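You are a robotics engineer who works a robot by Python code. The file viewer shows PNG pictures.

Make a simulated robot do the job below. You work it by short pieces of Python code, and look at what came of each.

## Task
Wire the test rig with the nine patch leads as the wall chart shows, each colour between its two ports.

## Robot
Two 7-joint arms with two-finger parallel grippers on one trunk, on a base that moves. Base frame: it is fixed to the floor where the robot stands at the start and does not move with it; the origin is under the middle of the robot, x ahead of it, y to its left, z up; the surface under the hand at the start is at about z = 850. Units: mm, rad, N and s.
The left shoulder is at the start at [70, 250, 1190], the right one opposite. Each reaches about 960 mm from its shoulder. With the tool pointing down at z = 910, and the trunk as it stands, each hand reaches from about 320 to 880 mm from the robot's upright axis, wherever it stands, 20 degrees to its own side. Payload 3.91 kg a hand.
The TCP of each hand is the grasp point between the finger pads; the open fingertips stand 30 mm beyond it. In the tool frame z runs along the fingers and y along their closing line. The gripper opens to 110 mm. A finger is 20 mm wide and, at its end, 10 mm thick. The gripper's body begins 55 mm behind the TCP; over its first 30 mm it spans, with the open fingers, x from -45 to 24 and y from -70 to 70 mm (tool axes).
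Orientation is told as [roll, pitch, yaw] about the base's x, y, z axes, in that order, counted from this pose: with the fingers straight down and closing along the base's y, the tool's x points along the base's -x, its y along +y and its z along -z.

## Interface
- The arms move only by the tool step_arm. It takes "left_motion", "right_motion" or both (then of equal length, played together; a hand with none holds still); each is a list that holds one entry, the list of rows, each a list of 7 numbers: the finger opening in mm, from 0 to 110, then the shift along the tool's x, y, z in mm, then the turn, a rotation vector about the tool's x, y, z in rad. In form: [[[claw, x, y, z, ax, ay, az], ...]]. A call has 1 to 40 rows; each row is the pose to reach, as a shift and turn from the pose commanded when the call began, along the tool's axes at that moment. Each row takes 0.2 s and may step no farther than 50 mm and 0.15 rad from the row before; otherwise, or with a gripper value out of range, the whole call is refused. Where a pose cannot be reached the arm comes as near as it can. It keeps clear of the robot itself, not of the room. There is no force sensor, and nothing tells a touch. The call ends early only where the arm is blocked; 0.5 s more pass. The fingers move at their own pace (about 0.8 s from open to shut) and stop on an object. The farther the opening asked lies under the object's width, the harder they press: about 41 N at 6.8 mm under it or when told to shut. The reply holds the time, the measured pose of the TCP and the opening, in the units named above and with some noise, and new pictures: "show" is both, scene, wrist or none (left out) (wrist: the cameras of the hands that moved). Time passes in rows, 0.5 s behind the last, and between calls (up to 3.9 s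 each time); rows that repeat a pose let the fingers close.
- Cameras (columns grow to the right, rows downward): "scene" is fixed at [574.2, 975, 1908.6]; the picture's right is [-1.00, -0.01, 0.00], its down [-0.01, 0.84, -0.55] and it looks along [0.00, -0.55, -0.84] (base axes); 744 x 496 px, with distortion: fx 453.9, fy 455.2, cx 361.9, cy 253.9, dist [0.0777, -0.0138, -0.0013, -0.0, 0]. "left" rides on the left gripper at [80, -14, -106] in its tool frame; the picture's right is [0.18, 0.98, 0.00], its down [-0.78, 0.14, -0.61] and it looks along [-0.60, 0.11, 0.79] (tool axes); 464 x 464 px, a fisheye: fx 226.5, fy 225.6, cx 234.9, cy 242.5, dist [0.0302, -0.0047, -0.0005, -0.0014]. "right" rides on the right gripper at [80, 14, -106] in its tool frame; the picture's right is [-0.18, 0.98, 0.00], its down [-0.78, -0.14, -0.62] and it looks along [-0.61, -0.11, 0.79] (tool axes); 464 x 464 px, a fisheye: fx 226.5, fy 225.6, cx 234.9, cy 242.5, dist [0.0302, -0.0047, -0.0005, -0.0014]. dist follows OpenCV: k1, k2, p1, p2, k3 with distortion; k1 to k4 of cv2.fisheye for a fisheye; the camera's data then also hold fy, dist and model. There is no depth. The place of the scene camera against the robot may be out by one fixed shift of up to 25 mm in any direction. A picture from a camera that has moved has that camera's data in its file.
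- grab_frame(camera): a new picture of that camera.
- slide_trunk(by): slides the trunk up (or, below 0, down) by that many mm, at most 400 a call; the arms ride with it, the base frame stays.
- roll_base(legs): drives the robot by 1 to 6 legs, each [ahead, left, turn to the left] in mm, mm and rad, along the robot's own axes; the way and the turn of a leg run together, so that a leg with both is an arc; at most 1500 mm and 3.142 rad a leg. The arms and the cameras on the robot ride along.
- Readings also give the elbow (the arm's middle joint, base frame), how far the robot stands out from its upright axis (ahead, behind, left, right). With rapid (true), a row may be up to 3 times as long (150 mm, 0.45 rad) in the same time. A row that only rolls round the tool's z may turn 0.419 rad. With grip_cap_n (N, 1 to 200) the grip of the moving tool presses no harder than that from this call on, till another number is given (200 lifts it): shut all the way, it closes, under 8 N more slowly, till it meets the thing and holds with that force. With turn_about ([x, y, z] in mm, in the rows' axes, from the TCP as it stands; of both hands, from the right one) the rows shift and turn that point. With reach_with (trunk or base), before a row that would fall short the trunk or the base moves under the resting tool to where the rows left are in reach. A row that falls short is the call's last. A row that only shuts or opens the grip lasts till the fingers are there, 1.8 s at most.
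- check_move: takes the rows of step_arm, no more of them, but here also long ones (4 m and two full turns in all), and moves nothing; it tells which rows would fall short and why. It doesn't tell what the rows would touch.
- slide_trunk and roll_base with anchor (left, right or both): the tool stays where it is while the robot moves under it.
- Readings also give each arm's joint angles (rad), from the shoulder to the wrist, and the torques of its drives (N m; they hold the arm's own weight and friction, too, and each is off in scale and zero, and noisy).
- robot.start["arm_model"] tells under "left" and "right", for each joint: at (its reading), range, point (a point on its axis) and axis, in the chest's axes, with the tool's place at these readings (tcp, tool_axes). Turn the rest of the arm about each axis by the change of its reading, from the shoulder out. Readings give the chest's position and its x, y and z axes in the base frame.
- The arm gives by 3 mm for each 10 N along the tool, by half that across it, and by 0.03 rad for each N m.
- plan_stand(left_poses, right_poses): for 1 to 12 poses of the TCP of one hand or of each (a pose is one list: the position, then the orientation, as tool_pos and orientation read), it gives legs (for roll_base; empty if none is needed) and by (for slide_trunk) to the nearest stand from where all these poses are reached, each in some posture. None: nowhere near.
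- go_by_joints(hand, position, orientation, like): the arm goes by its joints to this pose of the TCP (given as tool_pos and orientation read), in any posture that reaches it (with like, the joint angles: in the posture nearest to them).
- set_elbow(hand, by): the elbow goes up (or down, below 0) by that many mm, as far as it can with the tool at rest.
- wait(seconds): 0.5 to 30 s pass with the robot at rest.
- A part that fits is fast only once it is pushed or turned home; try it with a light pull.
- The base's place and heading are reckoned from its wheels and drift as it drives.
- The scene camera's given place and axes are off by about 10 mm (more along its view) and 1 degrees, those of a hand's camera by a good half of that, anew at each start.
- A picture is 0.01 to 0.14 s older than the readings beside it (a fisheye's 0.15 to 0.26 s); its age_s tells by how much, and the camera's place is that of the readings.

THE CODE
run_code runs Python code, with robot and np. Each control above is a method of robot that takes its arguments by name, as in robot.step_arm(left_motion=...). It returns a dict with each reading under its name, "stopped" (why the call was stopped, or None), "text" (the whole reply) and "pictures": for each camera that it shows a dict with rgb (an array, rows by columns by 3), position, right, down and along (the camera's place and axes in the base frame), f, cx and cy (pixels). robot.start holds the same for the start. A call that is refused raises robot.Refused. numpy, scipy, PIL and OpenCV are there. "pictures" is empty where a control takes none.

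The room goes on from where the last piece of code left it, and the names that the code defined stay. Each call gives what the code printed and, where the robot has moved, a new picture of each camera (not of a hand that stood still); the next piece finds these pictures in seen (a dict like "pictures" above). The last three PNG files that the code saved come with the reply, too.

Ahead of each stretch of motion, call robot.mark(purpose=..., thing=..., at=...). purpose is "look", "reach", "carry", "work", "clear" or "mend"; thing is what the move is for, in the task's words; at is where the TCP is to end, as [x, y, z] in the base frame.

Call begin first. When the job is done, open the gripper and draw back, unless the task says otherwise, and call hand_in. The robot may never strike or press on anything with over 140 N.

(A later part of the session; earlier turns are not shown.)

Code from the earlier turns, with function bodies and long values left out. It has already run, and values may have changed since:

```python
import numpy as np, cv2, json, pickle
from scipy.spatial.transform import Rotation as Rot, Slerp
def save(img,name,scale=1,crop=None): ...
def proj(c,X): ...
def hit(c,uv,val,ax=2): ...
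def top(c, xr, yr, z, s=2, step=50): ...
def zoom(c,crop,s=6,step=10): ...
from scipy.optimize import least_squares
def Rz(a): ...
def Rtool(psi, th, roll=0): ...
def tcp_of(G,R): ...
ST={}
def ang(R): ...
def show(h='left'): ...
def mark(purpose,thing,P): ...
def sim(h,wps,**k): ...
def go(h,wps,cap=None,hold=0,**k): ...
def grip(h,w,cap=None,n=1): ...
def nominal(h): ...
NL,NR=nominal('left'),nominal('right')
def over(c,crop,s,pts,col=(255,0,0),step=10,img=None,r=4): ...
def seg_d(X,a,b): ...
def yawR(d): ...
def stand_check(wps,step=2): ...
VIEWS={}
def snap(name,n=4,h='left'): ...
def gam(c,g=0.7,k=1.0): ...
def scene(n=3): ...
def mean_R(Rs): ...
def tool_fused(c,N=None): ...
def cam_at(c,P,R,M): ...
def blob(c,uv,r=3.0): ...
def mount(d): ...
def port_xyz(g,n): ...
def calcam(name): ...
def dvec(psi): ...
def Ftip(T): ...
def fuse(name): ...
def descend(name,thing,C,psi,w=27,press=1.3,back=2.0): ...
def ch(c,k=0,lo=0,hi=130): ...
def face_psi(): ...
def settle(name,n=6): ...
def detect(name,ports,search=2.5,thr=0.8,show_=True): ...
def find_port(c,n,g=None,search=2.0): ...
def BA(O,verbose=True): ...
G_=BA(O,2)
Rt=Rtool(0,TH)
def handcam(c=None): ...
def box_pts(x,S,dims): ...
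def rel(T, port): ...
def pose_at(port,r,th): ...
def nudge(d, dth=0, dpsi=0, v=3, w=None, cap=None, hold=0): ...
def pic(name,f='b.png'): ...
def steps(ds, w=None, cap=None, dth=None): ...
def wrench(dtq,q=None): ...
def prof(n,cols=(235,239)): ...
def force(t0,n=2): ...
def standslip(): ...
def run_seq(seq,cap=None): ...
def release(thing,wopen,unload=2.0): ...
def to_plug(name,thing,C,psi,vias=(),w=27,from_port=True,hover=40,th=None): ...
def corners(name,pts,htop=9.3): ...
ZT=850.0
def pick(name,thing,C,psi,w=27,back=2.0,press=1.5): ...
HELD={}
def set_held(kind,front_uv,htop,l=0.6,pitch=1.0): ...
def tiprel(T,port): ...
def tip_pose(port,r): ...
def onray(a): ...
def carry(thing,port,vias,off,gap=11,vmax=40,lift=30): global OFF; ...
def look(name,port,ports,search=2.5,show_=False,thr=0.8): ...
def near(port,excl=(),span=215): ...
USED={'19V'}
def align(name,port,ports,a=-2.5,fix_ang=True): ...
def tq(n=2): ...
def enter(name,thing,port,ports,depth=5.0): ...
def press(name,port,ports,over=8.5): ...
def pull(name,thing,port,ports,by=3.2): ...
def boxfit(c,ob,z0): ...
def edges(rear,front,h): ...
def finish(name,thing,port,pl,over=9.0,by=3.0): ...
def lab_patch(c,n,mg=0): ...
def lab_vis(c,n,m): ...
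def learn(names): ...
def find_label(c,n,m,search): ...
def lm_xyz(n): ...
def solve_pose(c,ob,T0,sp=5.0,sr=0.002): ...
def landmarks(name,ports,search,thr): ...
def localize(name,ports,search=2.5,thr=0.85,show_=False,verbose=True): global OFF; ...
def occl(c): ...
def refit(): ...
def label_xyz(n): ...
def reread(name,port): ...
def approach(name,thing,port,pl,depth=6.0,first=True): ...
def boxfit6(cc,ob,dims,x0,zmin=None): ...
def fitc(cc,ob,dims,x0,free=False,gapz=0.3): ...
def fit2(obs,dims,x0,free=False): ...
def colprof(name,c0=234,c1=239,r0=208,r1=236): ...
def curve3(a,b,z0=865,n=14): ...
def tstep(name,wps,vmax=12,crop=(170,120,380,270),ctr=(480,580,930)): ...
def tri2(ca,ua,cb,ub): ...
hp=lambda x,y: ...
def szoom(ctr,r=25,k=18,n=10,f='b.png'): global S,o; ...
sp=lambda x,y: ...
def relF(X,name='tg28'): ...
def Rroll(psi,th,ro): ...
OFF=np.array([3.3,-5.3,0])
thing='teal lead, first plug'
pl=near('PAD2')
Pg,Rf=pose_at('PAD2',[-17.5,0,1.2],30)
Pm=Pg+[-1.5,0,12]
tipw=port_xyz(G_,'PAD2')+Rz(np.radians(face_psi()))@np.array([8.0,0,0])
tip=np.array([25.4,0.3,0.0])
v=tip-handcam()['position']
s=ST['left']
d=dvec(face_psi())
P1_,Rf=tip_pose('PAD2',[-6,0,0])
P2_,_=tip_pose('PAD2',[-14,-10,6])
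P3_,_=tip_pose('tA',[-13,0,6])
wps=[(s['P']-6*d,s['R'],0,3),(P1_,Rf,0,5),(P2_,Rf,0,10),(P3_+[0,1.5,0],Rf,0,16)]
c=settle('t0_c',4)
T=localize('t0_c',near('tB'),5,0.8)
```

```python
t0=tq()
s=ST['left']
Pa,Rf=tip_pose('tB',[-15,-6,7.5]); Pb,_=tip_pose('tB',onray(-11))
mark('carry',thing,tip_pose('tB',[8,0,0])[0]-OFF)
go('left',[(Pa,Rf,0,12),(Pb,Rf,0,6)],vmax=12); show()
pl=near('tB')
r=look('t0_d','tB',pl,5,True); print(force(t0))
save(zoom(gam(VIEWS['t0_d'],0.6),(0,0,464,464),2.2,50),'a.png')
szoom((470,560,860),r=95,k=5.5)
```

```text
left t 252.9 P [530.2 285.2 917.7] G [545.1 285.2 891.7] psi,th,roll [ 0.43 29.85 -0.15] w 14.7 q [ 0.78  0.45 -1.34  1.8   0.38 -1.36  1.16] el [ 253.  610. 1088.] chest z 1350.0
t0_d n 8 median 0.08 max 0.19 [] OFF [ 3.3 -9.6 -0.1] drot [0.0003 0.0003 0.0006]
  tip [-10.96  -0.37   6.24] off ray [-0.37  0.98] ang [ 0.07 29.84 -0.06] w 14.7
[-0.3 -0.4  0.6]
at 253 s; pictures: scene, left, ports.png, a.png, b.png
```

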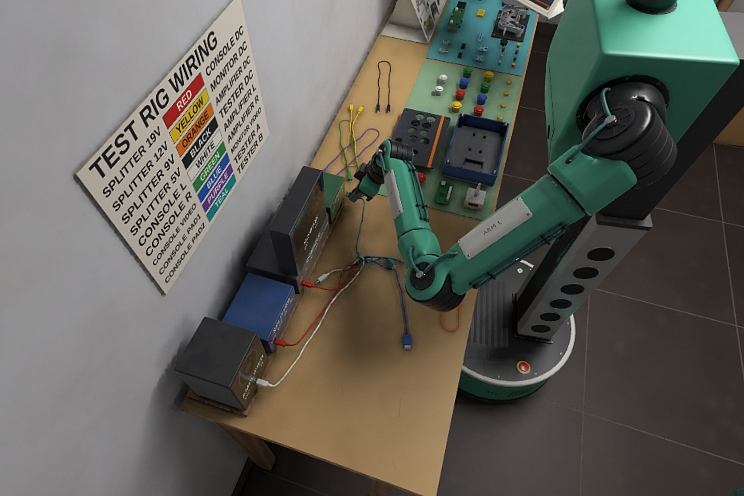

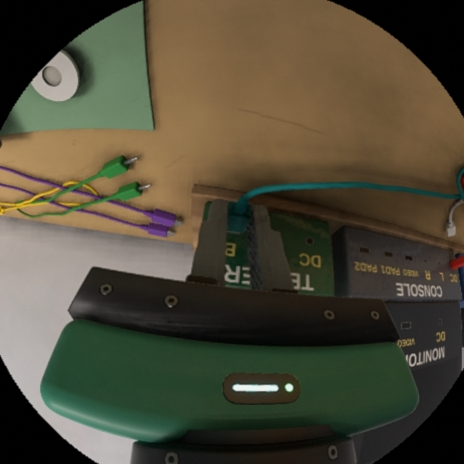

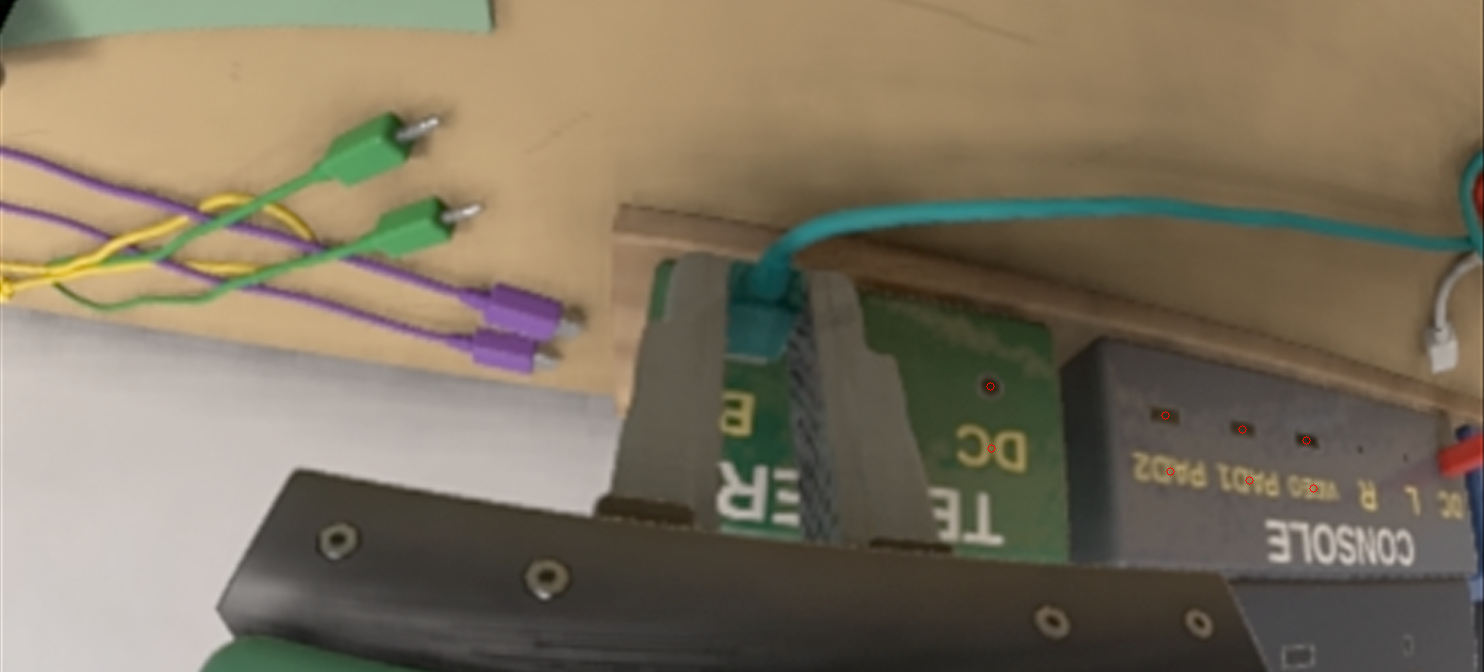

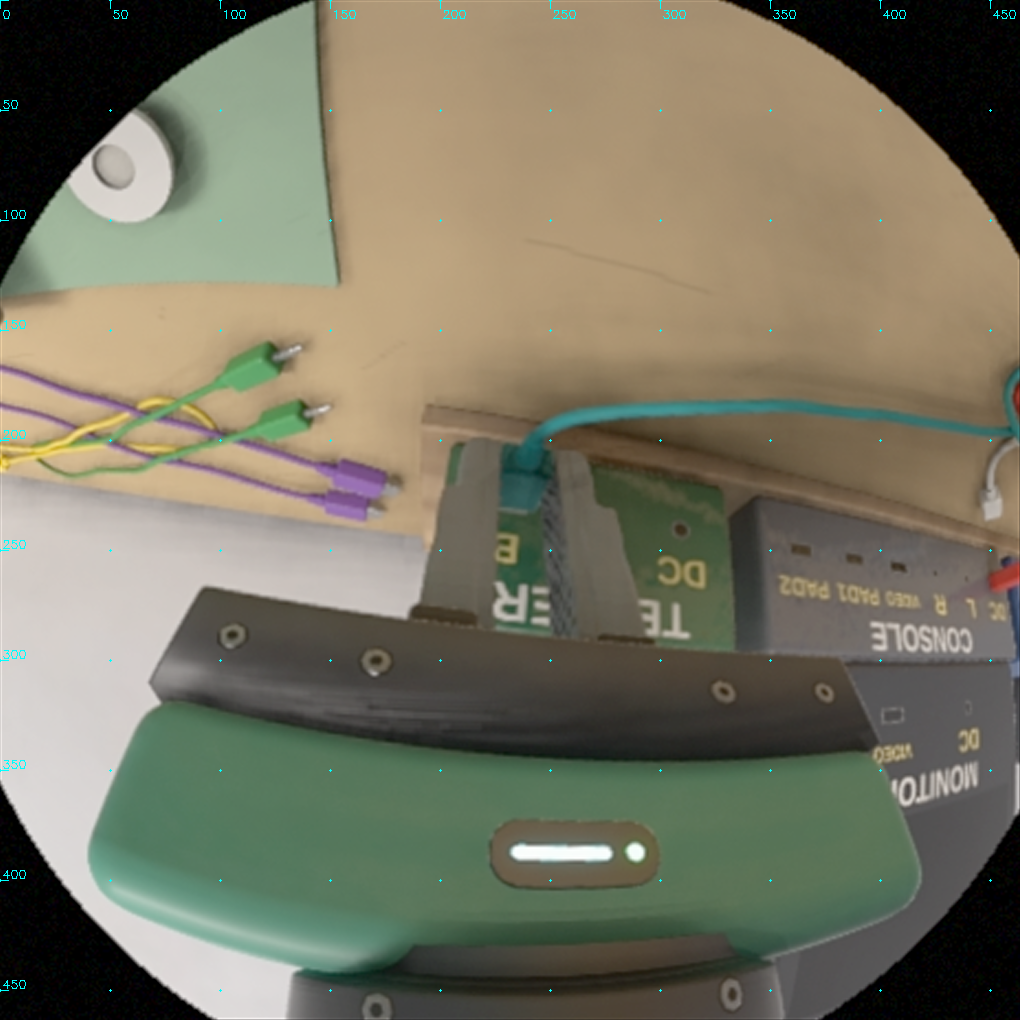

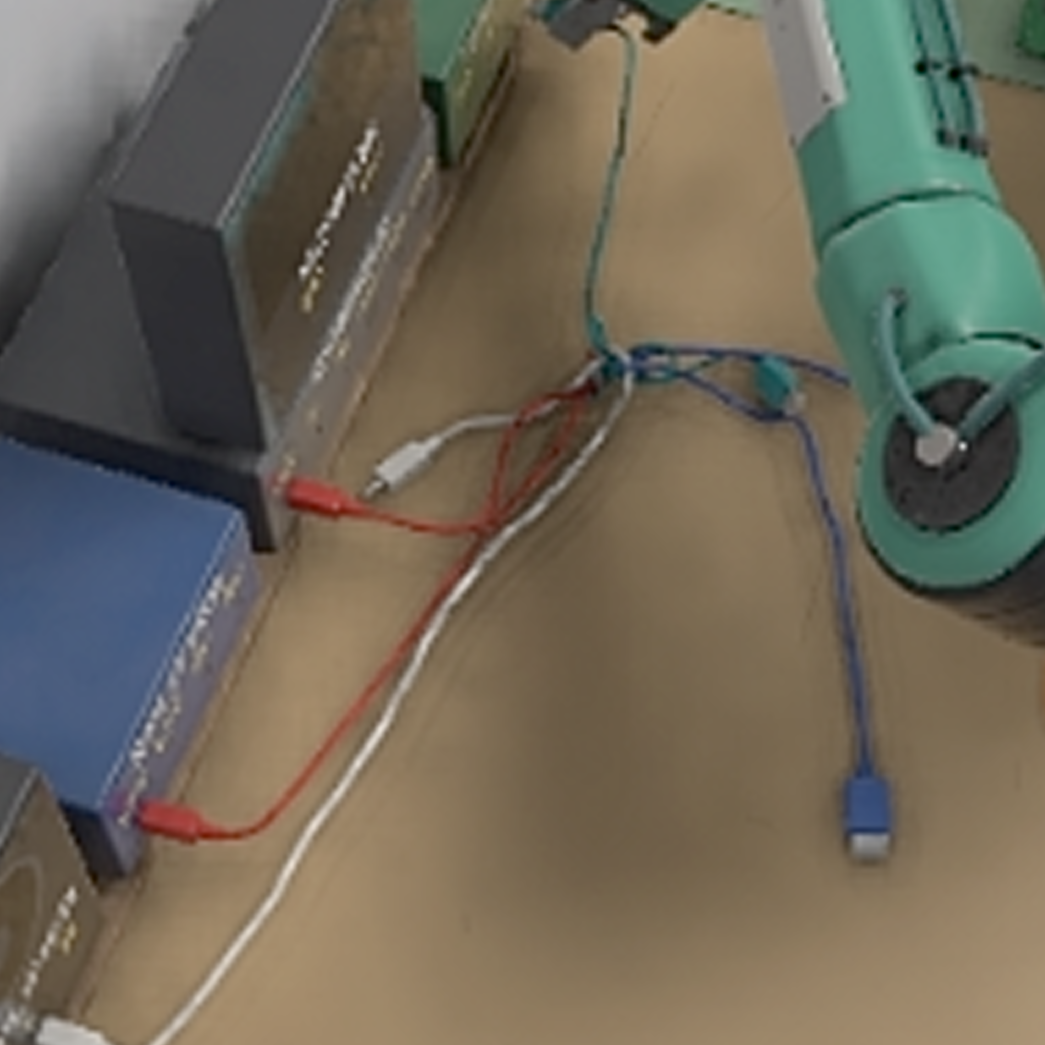

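```python
print(list(VIEWS['t0_c']['ob']), list(VIEWS['t0_b']['ob']))
ok=approach('t0B',thing,'tB',pl,6.0); print(ok)
```

```text
['#conR', '#conV', '#PAD1', '#PAD2', 'conV', 'PAD1', 'PAD2'] ['#conDC', '#conL', '#conR', '#conV', '#tDC', '#tA', '#tB', 'conL', 'conR', 'conV', 'tDC', 'tA', 'tB']
t0B_b n 8 median 0.07 max 0.31 [] OFF [ 3.7 -9.4 -0.9] drot [0.0009 0.0002 0.0002]
  tip [-2.06  0.13  0.47] off ray [ 0.13 -0.52] ang [ 0.04 29.85 -0.08] w 14.7
t0B_c n 8 median 0.06 max 0.19 [] OFF [ 3.8 -9.4  0.7] drot [0.0004 0.0003 0.0019]
  tip [ 3.43 -0.25 -0.14] off ray [-0.25  1.51] ang [ 0.11 29.45  0.03] w 14.7
  force [ 8.5 -1.1 -1.7]
True
at 257 s; pictures: scene, left, b.png
```

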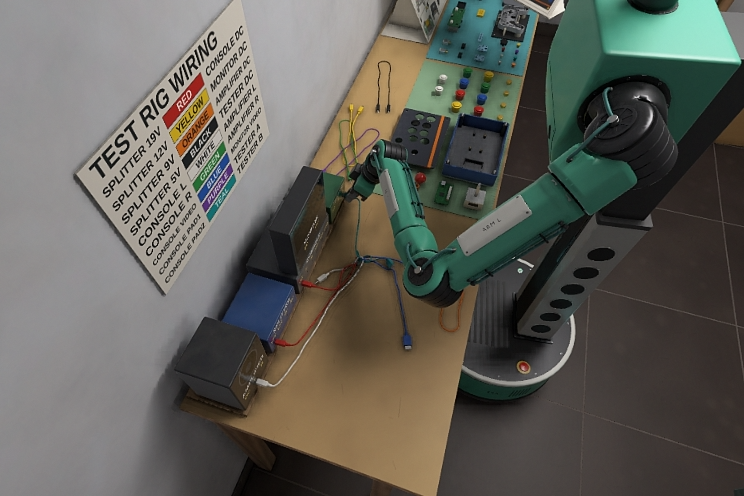

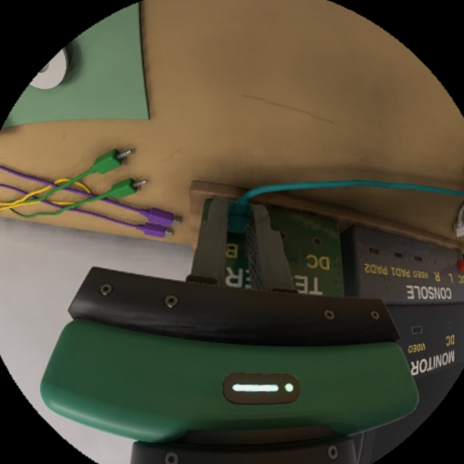

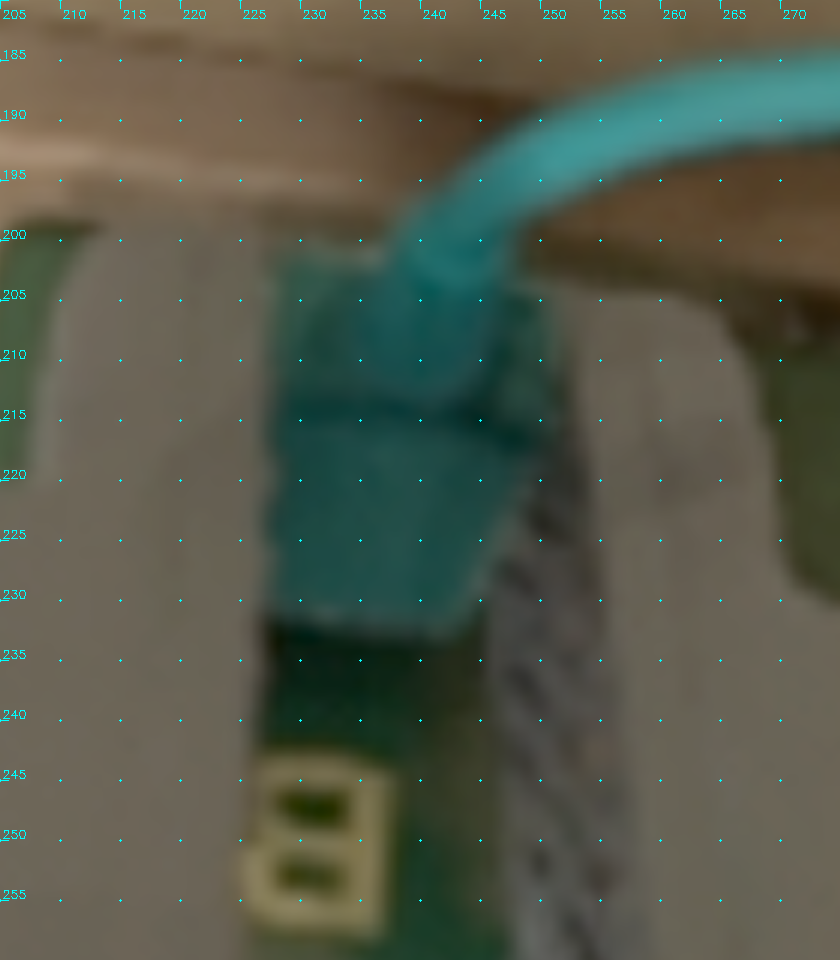

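```python
ok=finish('t0B',thing,'tB',pl); print(ok,USED)
```

```text
t0B_d n 8 median 0.09 max 0.20 [] OFF [  3.6 -10.6  -0.1] drot [0.001  0.0006 0.001 ]
  tip [ 8.27 -0.47 -0.12] off ray [-0.47  3.86] ang [ 0.17 28.96  0.13] w 14.7
  expected home 8.3 force [20.8 -3.2 -3.3]
t0B_e n 8 median 0.11 max 0.21 [] OFF [ 3.7 -9.5  0. ] drot [0.0009 0.0004 0.0016]
  tip [ 8.48 -0.34 -0.1 ] off ray [-0.34  3.97] ang [ 0.19 30.04 -0.01] w 14.7
  moved by 0.21 force [-4.2 -0.5  1.5]
HOLDS
True {'19V', 'tB', 'ampL', 'conDC'}
at 260 s; pictures: scene, left, b.png
```

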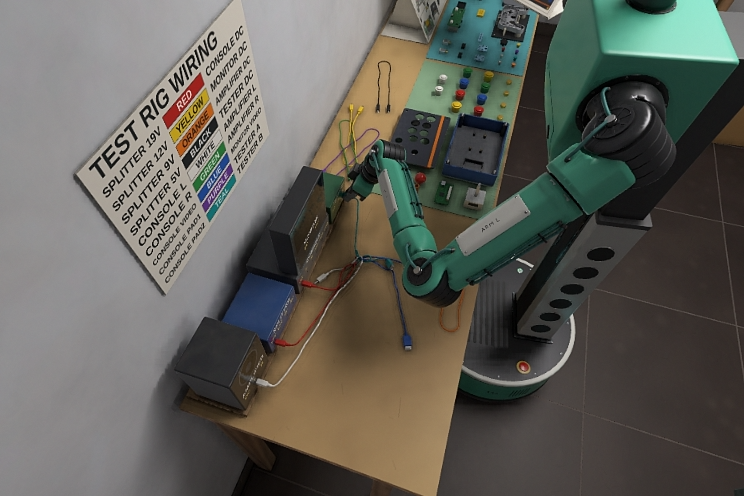

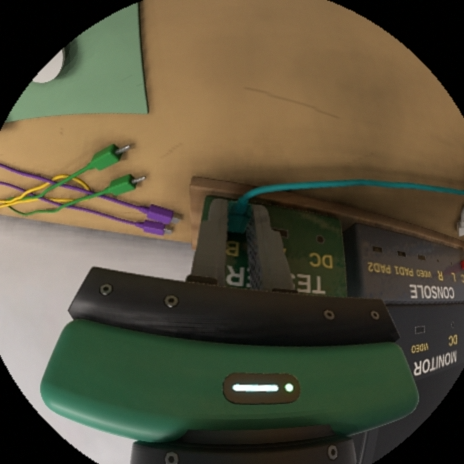

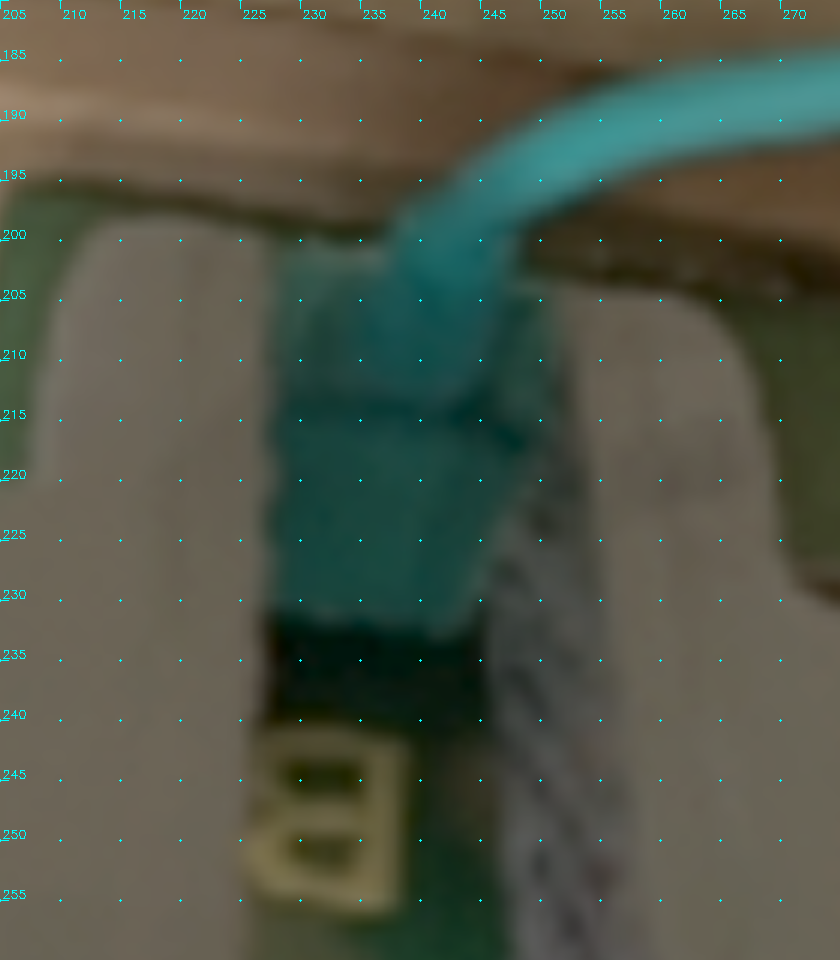

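```python
S=scene(16)
im=top(gam(S),(200,600),(380,700),ZT+6,3,20)
save(im,'a.png')
p=proj(S,[(410,470,858)])[0].round().astype(int); o=p-30
save(zoom(gam(S),(o[0],o[1],o[0]+60,o[1]+60),16,5),'b.png'); print(o)
```

```text
[347 237]
at 260 s; pictures: a.png, b.png
```

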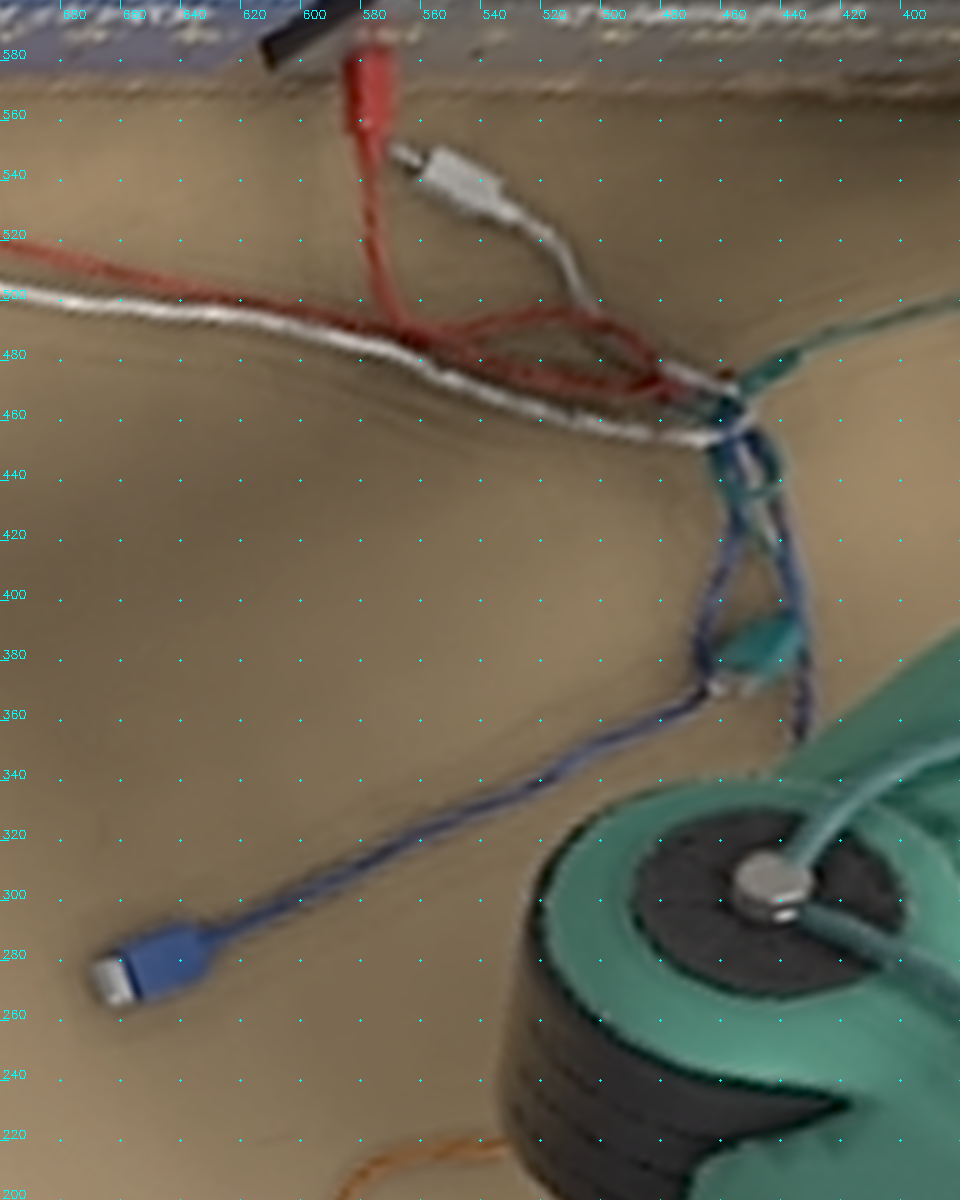

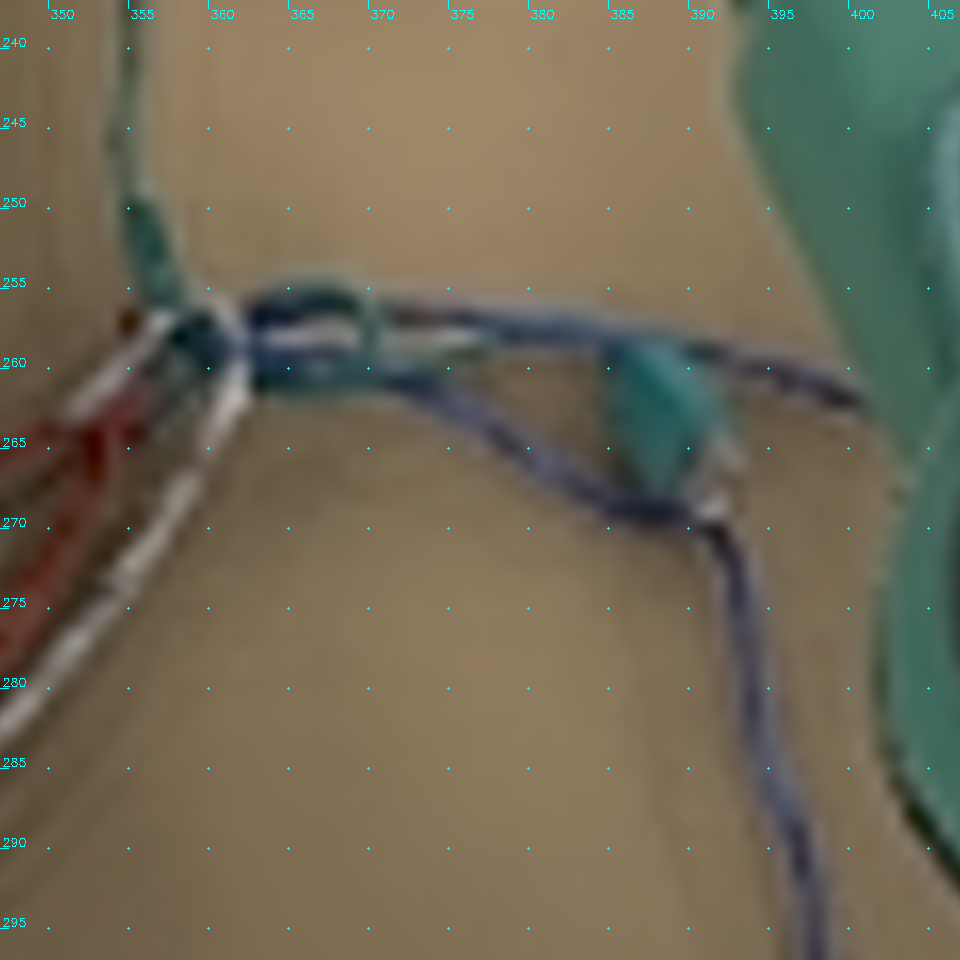

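```python
s=ST['left']
def path_to(C,psi,vias,hover=45,th=30,w=28):
    Rg=Rtool(psi,th); F=np.array([C[0],C[1],ZT+5])-2*dvec(psi)
    wps=[(s['P']-8*dvec(face_psi())+[0,0,32],s['R'],None,18)]
    wps+=[(tcp_of(f,Rtool(p,th)),Rtool(p,th),w) for f,p in vias]
    wps+=[(tcp_of(F+[0,0,hover+25],Rg),Rg,w),(tcp_of(F+[0,0,hover],Rg),Rg,w,18)]
    return wps
sim('left',path_to((385,447),140,[((480,330,945),45),((420,400,945),100)]))
sim('left',path_to((385,447),-220,[((480,330,945),-70),((420,400,945),-150)]))
print(robot.start['arm_model']['left'])
```

```text
sim rows 24 q end [ 0.57  0.48 -0.93  1.76  0.75 -2.01  3.  ] min margin 0.00 err 45.0
sim rows 35 q end [ 1.31  0.58 -1.94  1.75  1.45 -1.6  -2.76] min margin 0.24 err 0.0
{'at': [0.18099, 1.82212, 0.06842, 1.8134, 1.87501, -1.74847, 0.25569], 'range': [[-1.15192, 2.96706], [-0.40143, 2.56563], [-2.56563, 2.56563], [0.03491, 2.51327], [-2.86234, 2.86234], [-2.00713, 2.00713], [-3.00197, 3.00197]], 'point': [[66.3, 172.3, 0.8], [66.3, 247.9, 1.0], [60.8, 364.1, 30.5], [67.5, 634.8, 104.4], [183.9, 624.0, 131.9], [423.2, 561.2, 177.5], [423.5, 561.4, 122.5]], 'axis': [[0.0, -1.0, -0.0018], [0.9831, -0.0003, 0.183], [0.0455, -0.9681, -0.2463], [0.2441, 0.2498, -0.937], [-0.9513, 0.2494, -0.1813], [-0.2529, -0.9675, -0.0042], [-0.0055, -0.0029, 1.0]], 'slides': [False, False, False, False, False, False, False], 'tcp': [424.2, 561.8, -12.5], 'tool_axes': [[-1.0, 0.0001, -0.0055], [0.0001, 1.0, 0.0029], [0.0055, 0.0029, -1.0]]}
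at 260 s; pictures: none, as the robot has not moved
```

```python
release(thing,25)
thing='teal lead, second plug'
c=to_plug('t1',thing,(385,447),-220,vias=[((470,325,945),-70),((400,395,945),-150)],w=28,hover=45)
save(zoom(gam(c,0.6),(0,0,464,464),2.2,50),'a.png')
```

```text
sim rows 35 q end [ 1.31  0.58 -1.94  1.75  1.45 -1.6  -2.76] min margin 0.25 err 0.0
left t 268.6 P [397.8 437.2 925.4] G [386.2 446.8 899.5] psi,th,roll [139.92  30.14   0.3 ] w 26.7 q [ 1.22  0.61 -1.82  1.76  1.39 -1.69 -2.76] el [ 298.  676. 1231.] chest z 1350.0
at 269 s; pictures: scene, left, b.png, a.png
```

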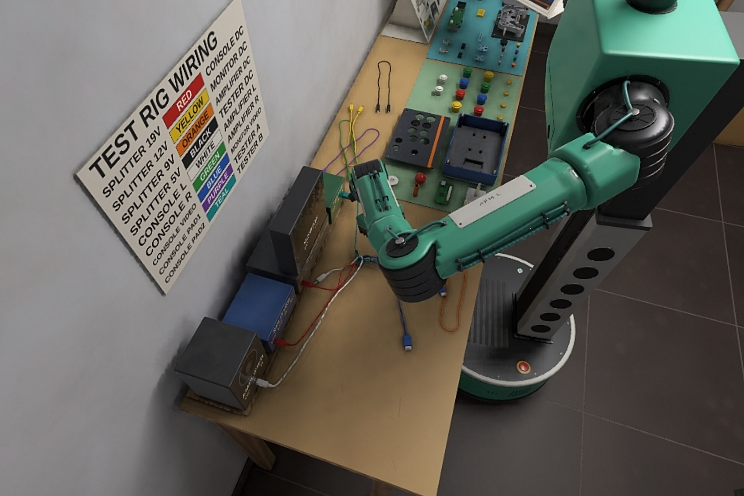

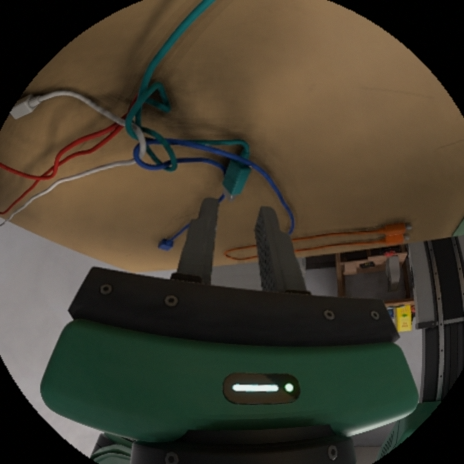

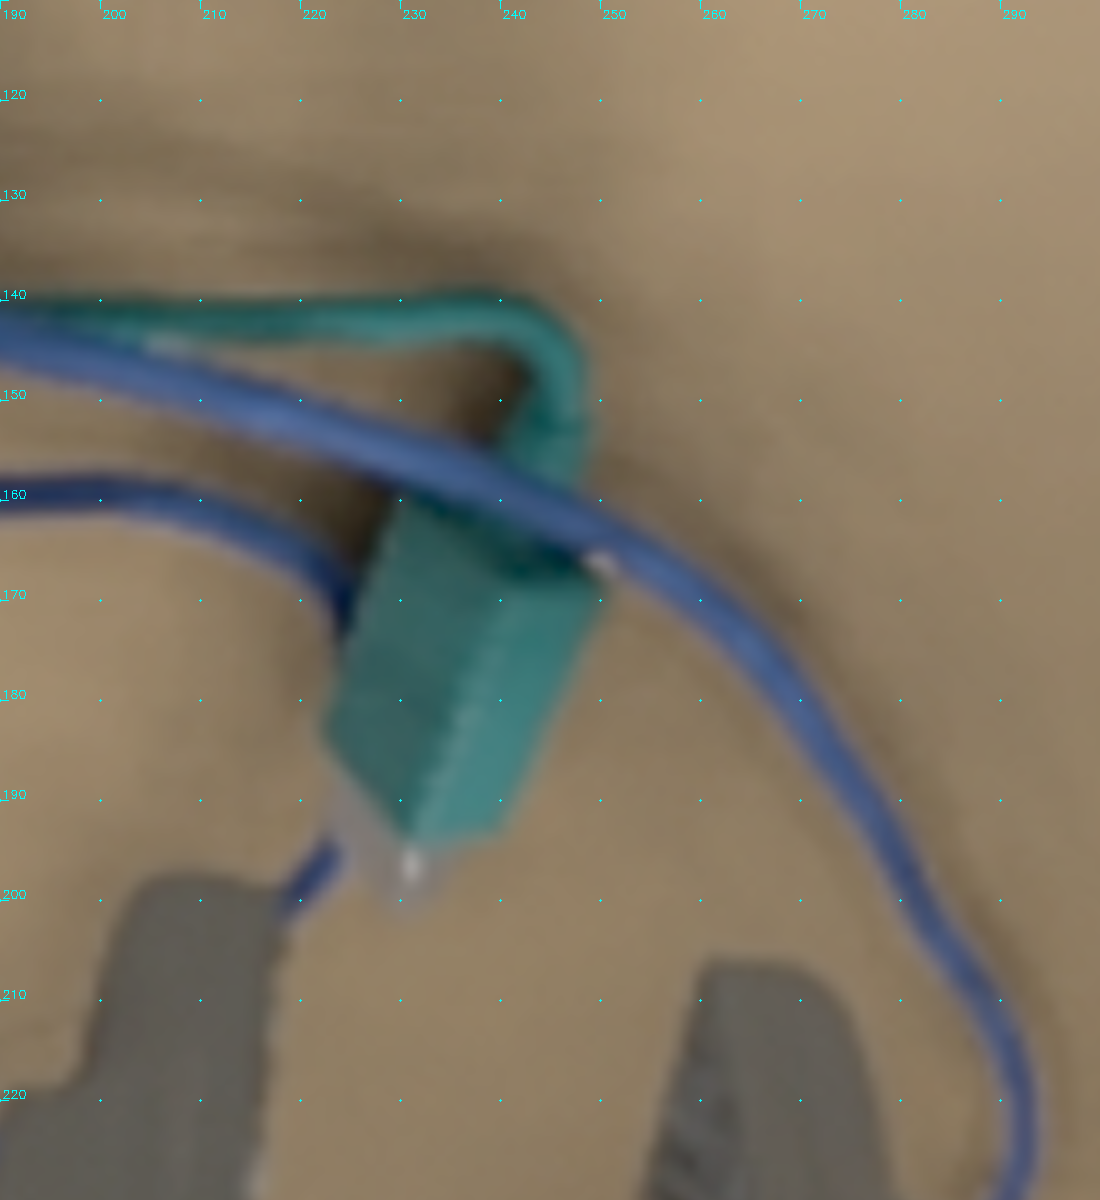

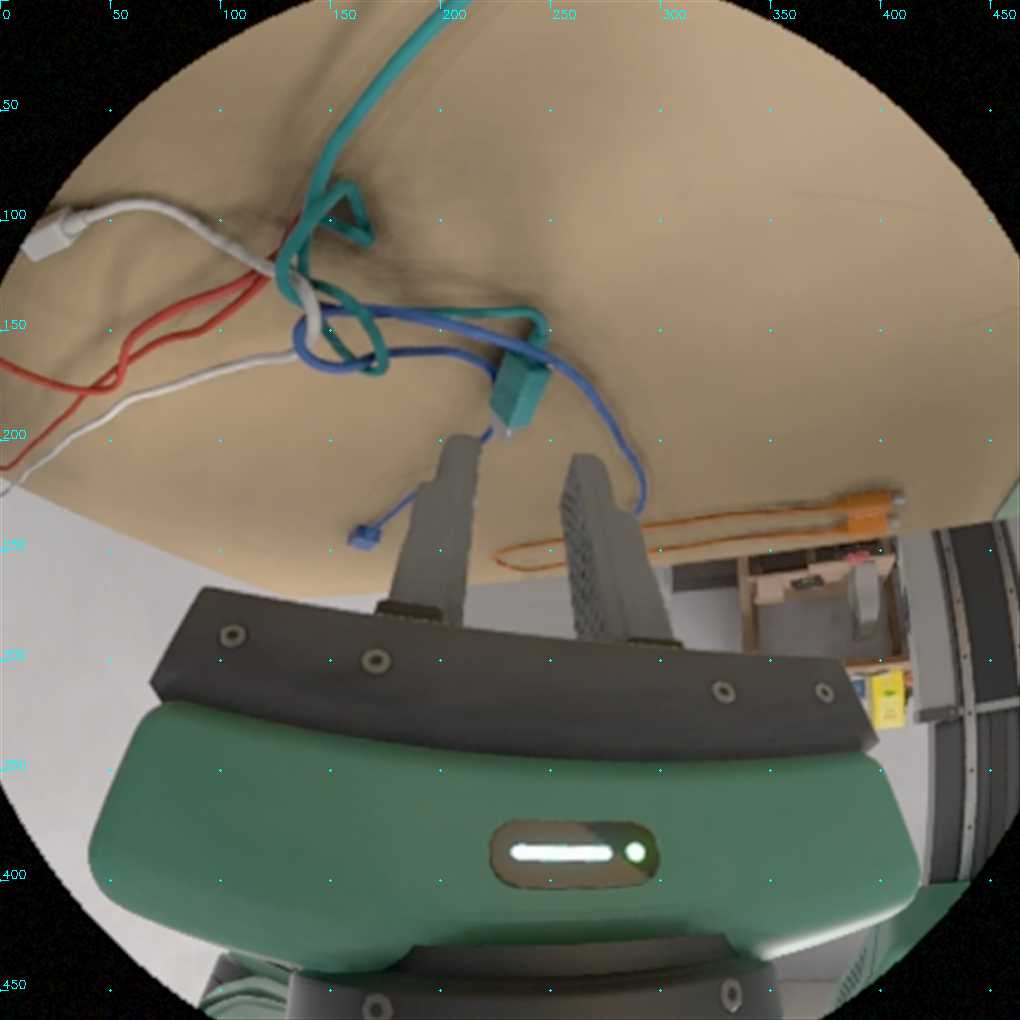

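```python
c=snap('t1_pre',10); cc=calcam('t1_pre')
ob=[((-1,1,1),(240.8,168.3)),((1,1,1),(231,194.8)),((1,-1,1),(222.3,183.5)),((-1,1,-1),(251,168.3)),((1,1,-1),(240,192.7))]
def box6(c,ob,dims,x0,prior=None):
    def Rm(x): return Rot.from_euler('ZYX',[x[3],-x[4],x[5]],degrees=True).as_matrix()
    def f(x):
        r=[proj(c,x[:3]+Rm(x)@(np.array(s)*np.array(dims)/2))[0]-uv for s,uv in ob]
        if prior is not None: r.append(prior(x,Rm(x)))
        return np.concatenate(r)
    s=least_squares(f,x0); return s.x,Rm(s.x),s.fun
for dims in ([26,16,10],[26,16,9.4],[26,15.5,9]):
    x,Rp,res=box6(cc,ob,dims,[385,447,860,140,5,60])
    cs=np.array([x[:3]+Rp@(np.array([a,b,d])*np.array(dims)/2) for a in(-1,1) for b in(-1,1) for d in(-1,1)])
    print(dims,x.round(1),res.round(1),'zmin',cs[:,2].min().round(1))
save(over(gam(c,0.6),(205,135,275,215),13,proj(cc,cs),step=5),'b.png')
save(zoom(gam(c,0.6),(110,60,310,240),5.5,10),'a.png')
```

```text
[26, 16, 10] [375.4 457.9 854.6 131.7  21.4  59.6] [ 0.1  0.2  0.  -0.5 -0.3 -0.2 -0.3 -0.   0.4  0.6] zmin 841.0
[26, 16, 9.4] [377.7 456.3 856.7 132.1  20.4  59.9] [ 0.2  0.1  0.2 -0.3 -0.2 -0.3 -0.4 -0.2  0.2  0.7] zmin 843.4
[26, 15.5, 9] [380.5 454.4 859.4 132.4  18.7  59.5] [ 0.3  0.2  0.2 -0.2 -0.  -0.4 -0.5 -0.3  0.1  0.7] zmin 846.7
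at 269 s; pictures: b.png, a.png
```

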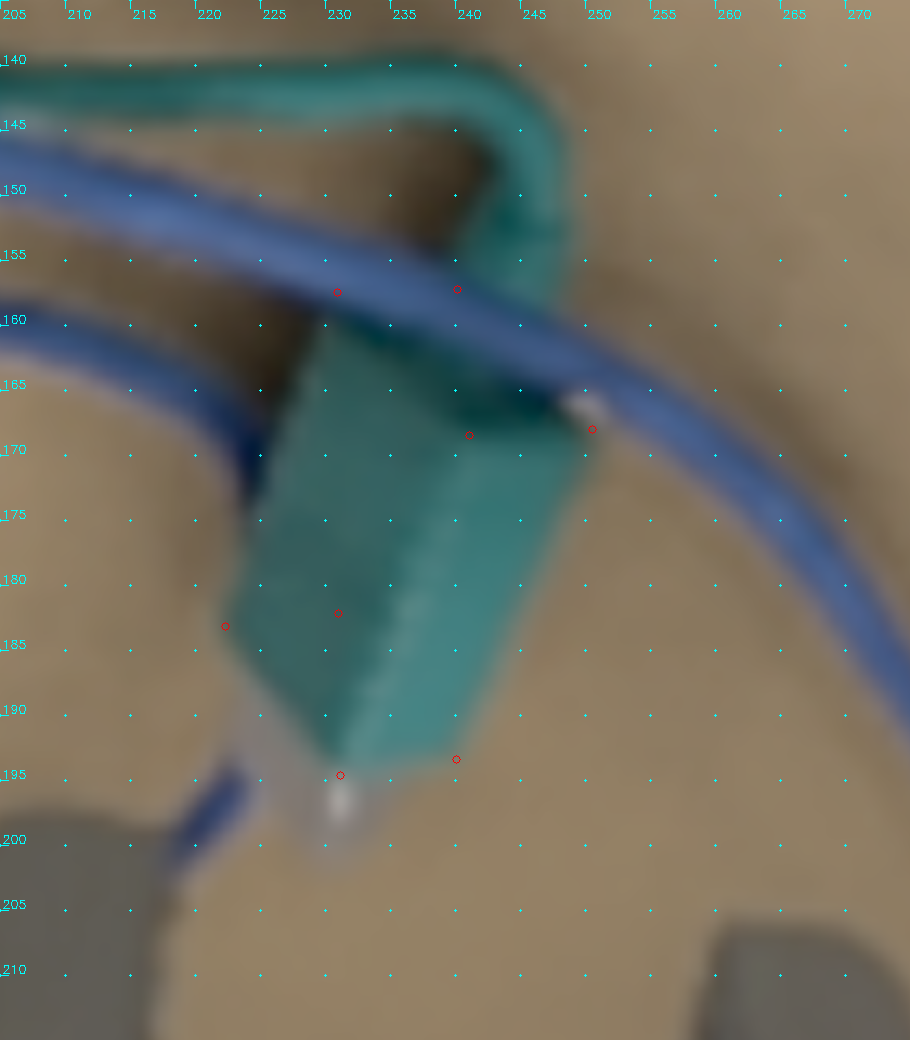

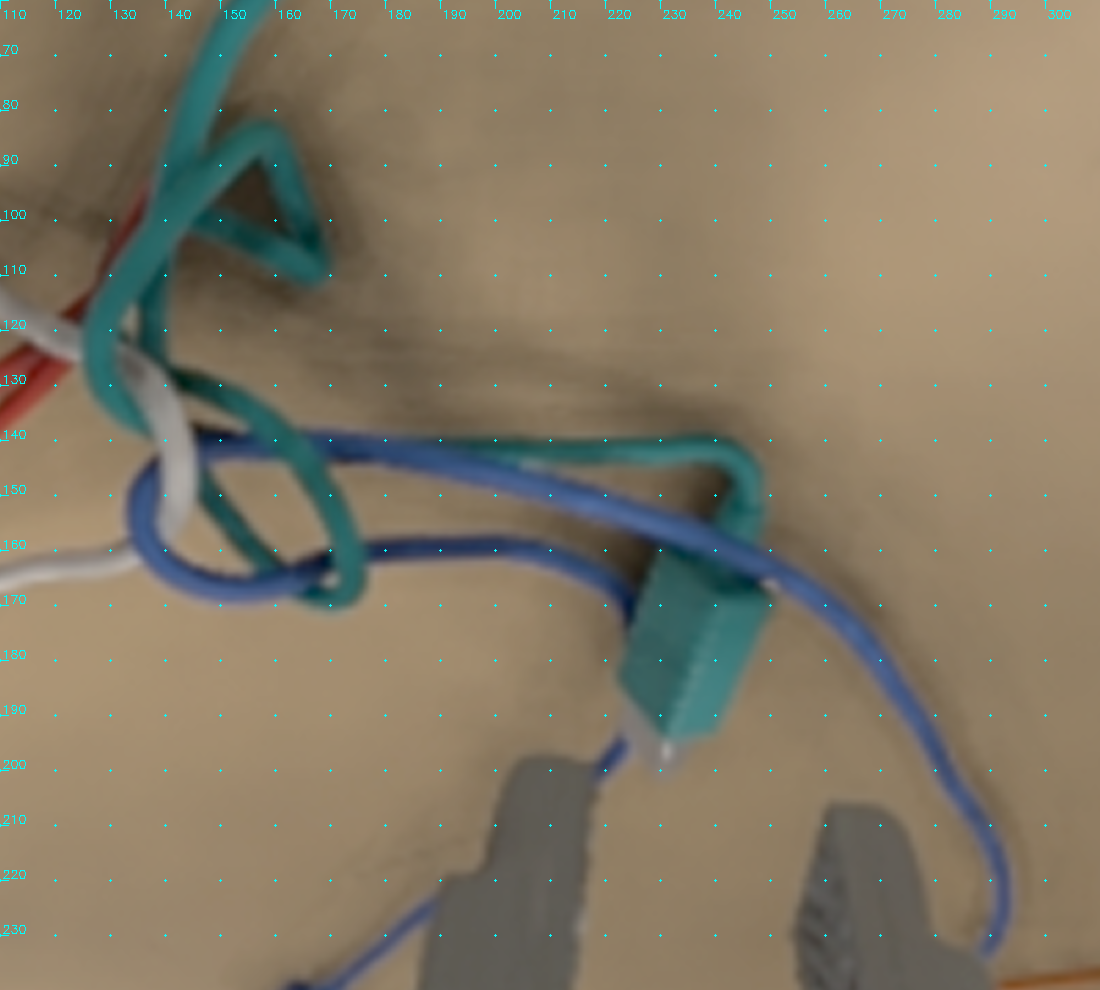

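```python
def pri(x,R):
    cs=np.array([x[:3]+R@(np.array([a,b,d])*np.array([25.5,15.4,9])/2) for a in(-1,1) for b in(-1,1) for d in(-1,1)])
    return [3*(cs[:,2].min()-850.3)]
x,Rp,res=box6(cc,ob,[25.5,15.4,9],[383,452,862,132,15,60],pri); print(x.round(1),res.round(1))
C1=x[:3].copy(); psi1=x[3]; Rz1=Rz(np.radians(psi1))
up=[(200,147),(220,153),(240,159),(255,166),(265,174),(275,187),(283,202)]
for z in (858,864):
    print(z,((hit(cc,up,z)-C1)@Rz1)[:,:2].round(0).tolist())
lo=[(190,159.5),(205,160),(215,163),(223,170),(222,197),(218,202)]
print(((hit(cc,lo,852.5)-C1)@Rz1)[:,:2].round(0).tolist())
print(hit(cc,[(245,150),(240,142),(200,142),(140,140),(140,150),(170,150),(130,125)],858).round(0))
print(NL, G_['M'] if np.size(G_['M'])<20 else '')
```

```text
[384.1 452.  862.7 132.8  18.2  59.6] [ 0.1  0.2  0.1 -0.  -0.2 -0.5 -0.3 -0.4  0.3  0.8 -0. ]
858 [[-17.0, -32.0], [-16.0, -17.0], [-15.0, -1.0], [-12.0, 12.0], [-6.0, 22.0], [7.0, 37.0], [25.0, 54.0]]
864 [[-23.0, -32.0], [-22.0, -18.0], [-21.0, -3.0], [-18.0, 10.0], [-12.0, 20.0], [-0.0, 34.0], [17.0, 50.0]]
[[5.0, -38.0], [2.0, -26.0], [3.0, -17.0], [9.0, -9.0], [49.0, -0.0], [60.0, -2.0]]
[[402. 434. 858.]
 [410. 433. 858.]
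 [423. 458. 858.]
 [449. 495. 858.]
 [442. 503. 858.]
 [429. 483. 858.]
 [464. 489. 858.]]
{'position': array([  80.,  -14., -106.]), 'right': array([0.17713723, 0.98418616, 0.        ]), 'down': array([-0.77660882,  0.13977674, -0.61428104]), 'along': array([-0.6045669 ,  0.10881204,  0.78908732]), 'f': 226.5, 'cx': 234.9, 'cy': 242.5, 'fy': 225.6, 'dist': array([ 0.0302, -0.0047, -0.0005, -0.0014]), 'model': 'fisheye', 'age_s': 0.22} {'position': array([  78.19715164,  -15.86410135, -103.96227636]), 'right': array([ 0.1784571 ,  0.9839395 , -0.00401588]), 'down': array([-0.77685144,  0.13839037, -0.61428816]), 'along': array([-0.60386662,  0.11274382,  0.78907156]), 'f': 226.5, 'cx': 234.9, 'cy': 242.5, 'fy': 225.6, 'dist': array([ 0.0302, -0.0047, -0.0005, -0.0014]), 'model': 'fisheye', 'age_s': 0.22}
at 269 s; pictures: none, as the robot has not moved
```

```python
fuse('t1_pre')
psiG=psi1-360; Rg=Rtool(psiG,30); F=np.array([C1[0],C1[1],861.0])+4*dvec(psi1)
mark('reach',thing,tcp_of(F,Rg))
go('left',[(tcp_of(F+[0,0,20]+2*dvec(psi1),Rg),Rg,25,14),(tcp_of(F,Rg),Rg,25,7)]); show()
c=snap('t1_down',4)
grip('left',0); c=settle('t1_grip',6); T=fuse('t1_grip'); print('grip',Ftip(T).round(2),ang(T[1]),'w',ST['left']['w'])
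cr=(205,180,275,250)
save(np.hstack([zoom(gam(VIEWS[n],0.55,1.2),cr,10,5) for n in('t1_down','t1_grip')]),'a.png')
save(zoom(gam(c,0.6),(40,60,360,280),3.5,20),'b.png')
```

```text
left t 270.8 P [391.5 442.2 886.8] G [381.5 453.4 860.8] psi,th,roll [132.47  29.97  -0.3 ] w 25.5 q [ 1.18  0.59 -1.87  1.73  1.28 -1.64 -2.86] el [ 296.  667. 1214.] chest z 1350.0
grip [382.39 454.4  860.28] [132.53  30.03  -0.25] w 9.4
at 272 s; pictures: scene, left, a.png, b.png
```

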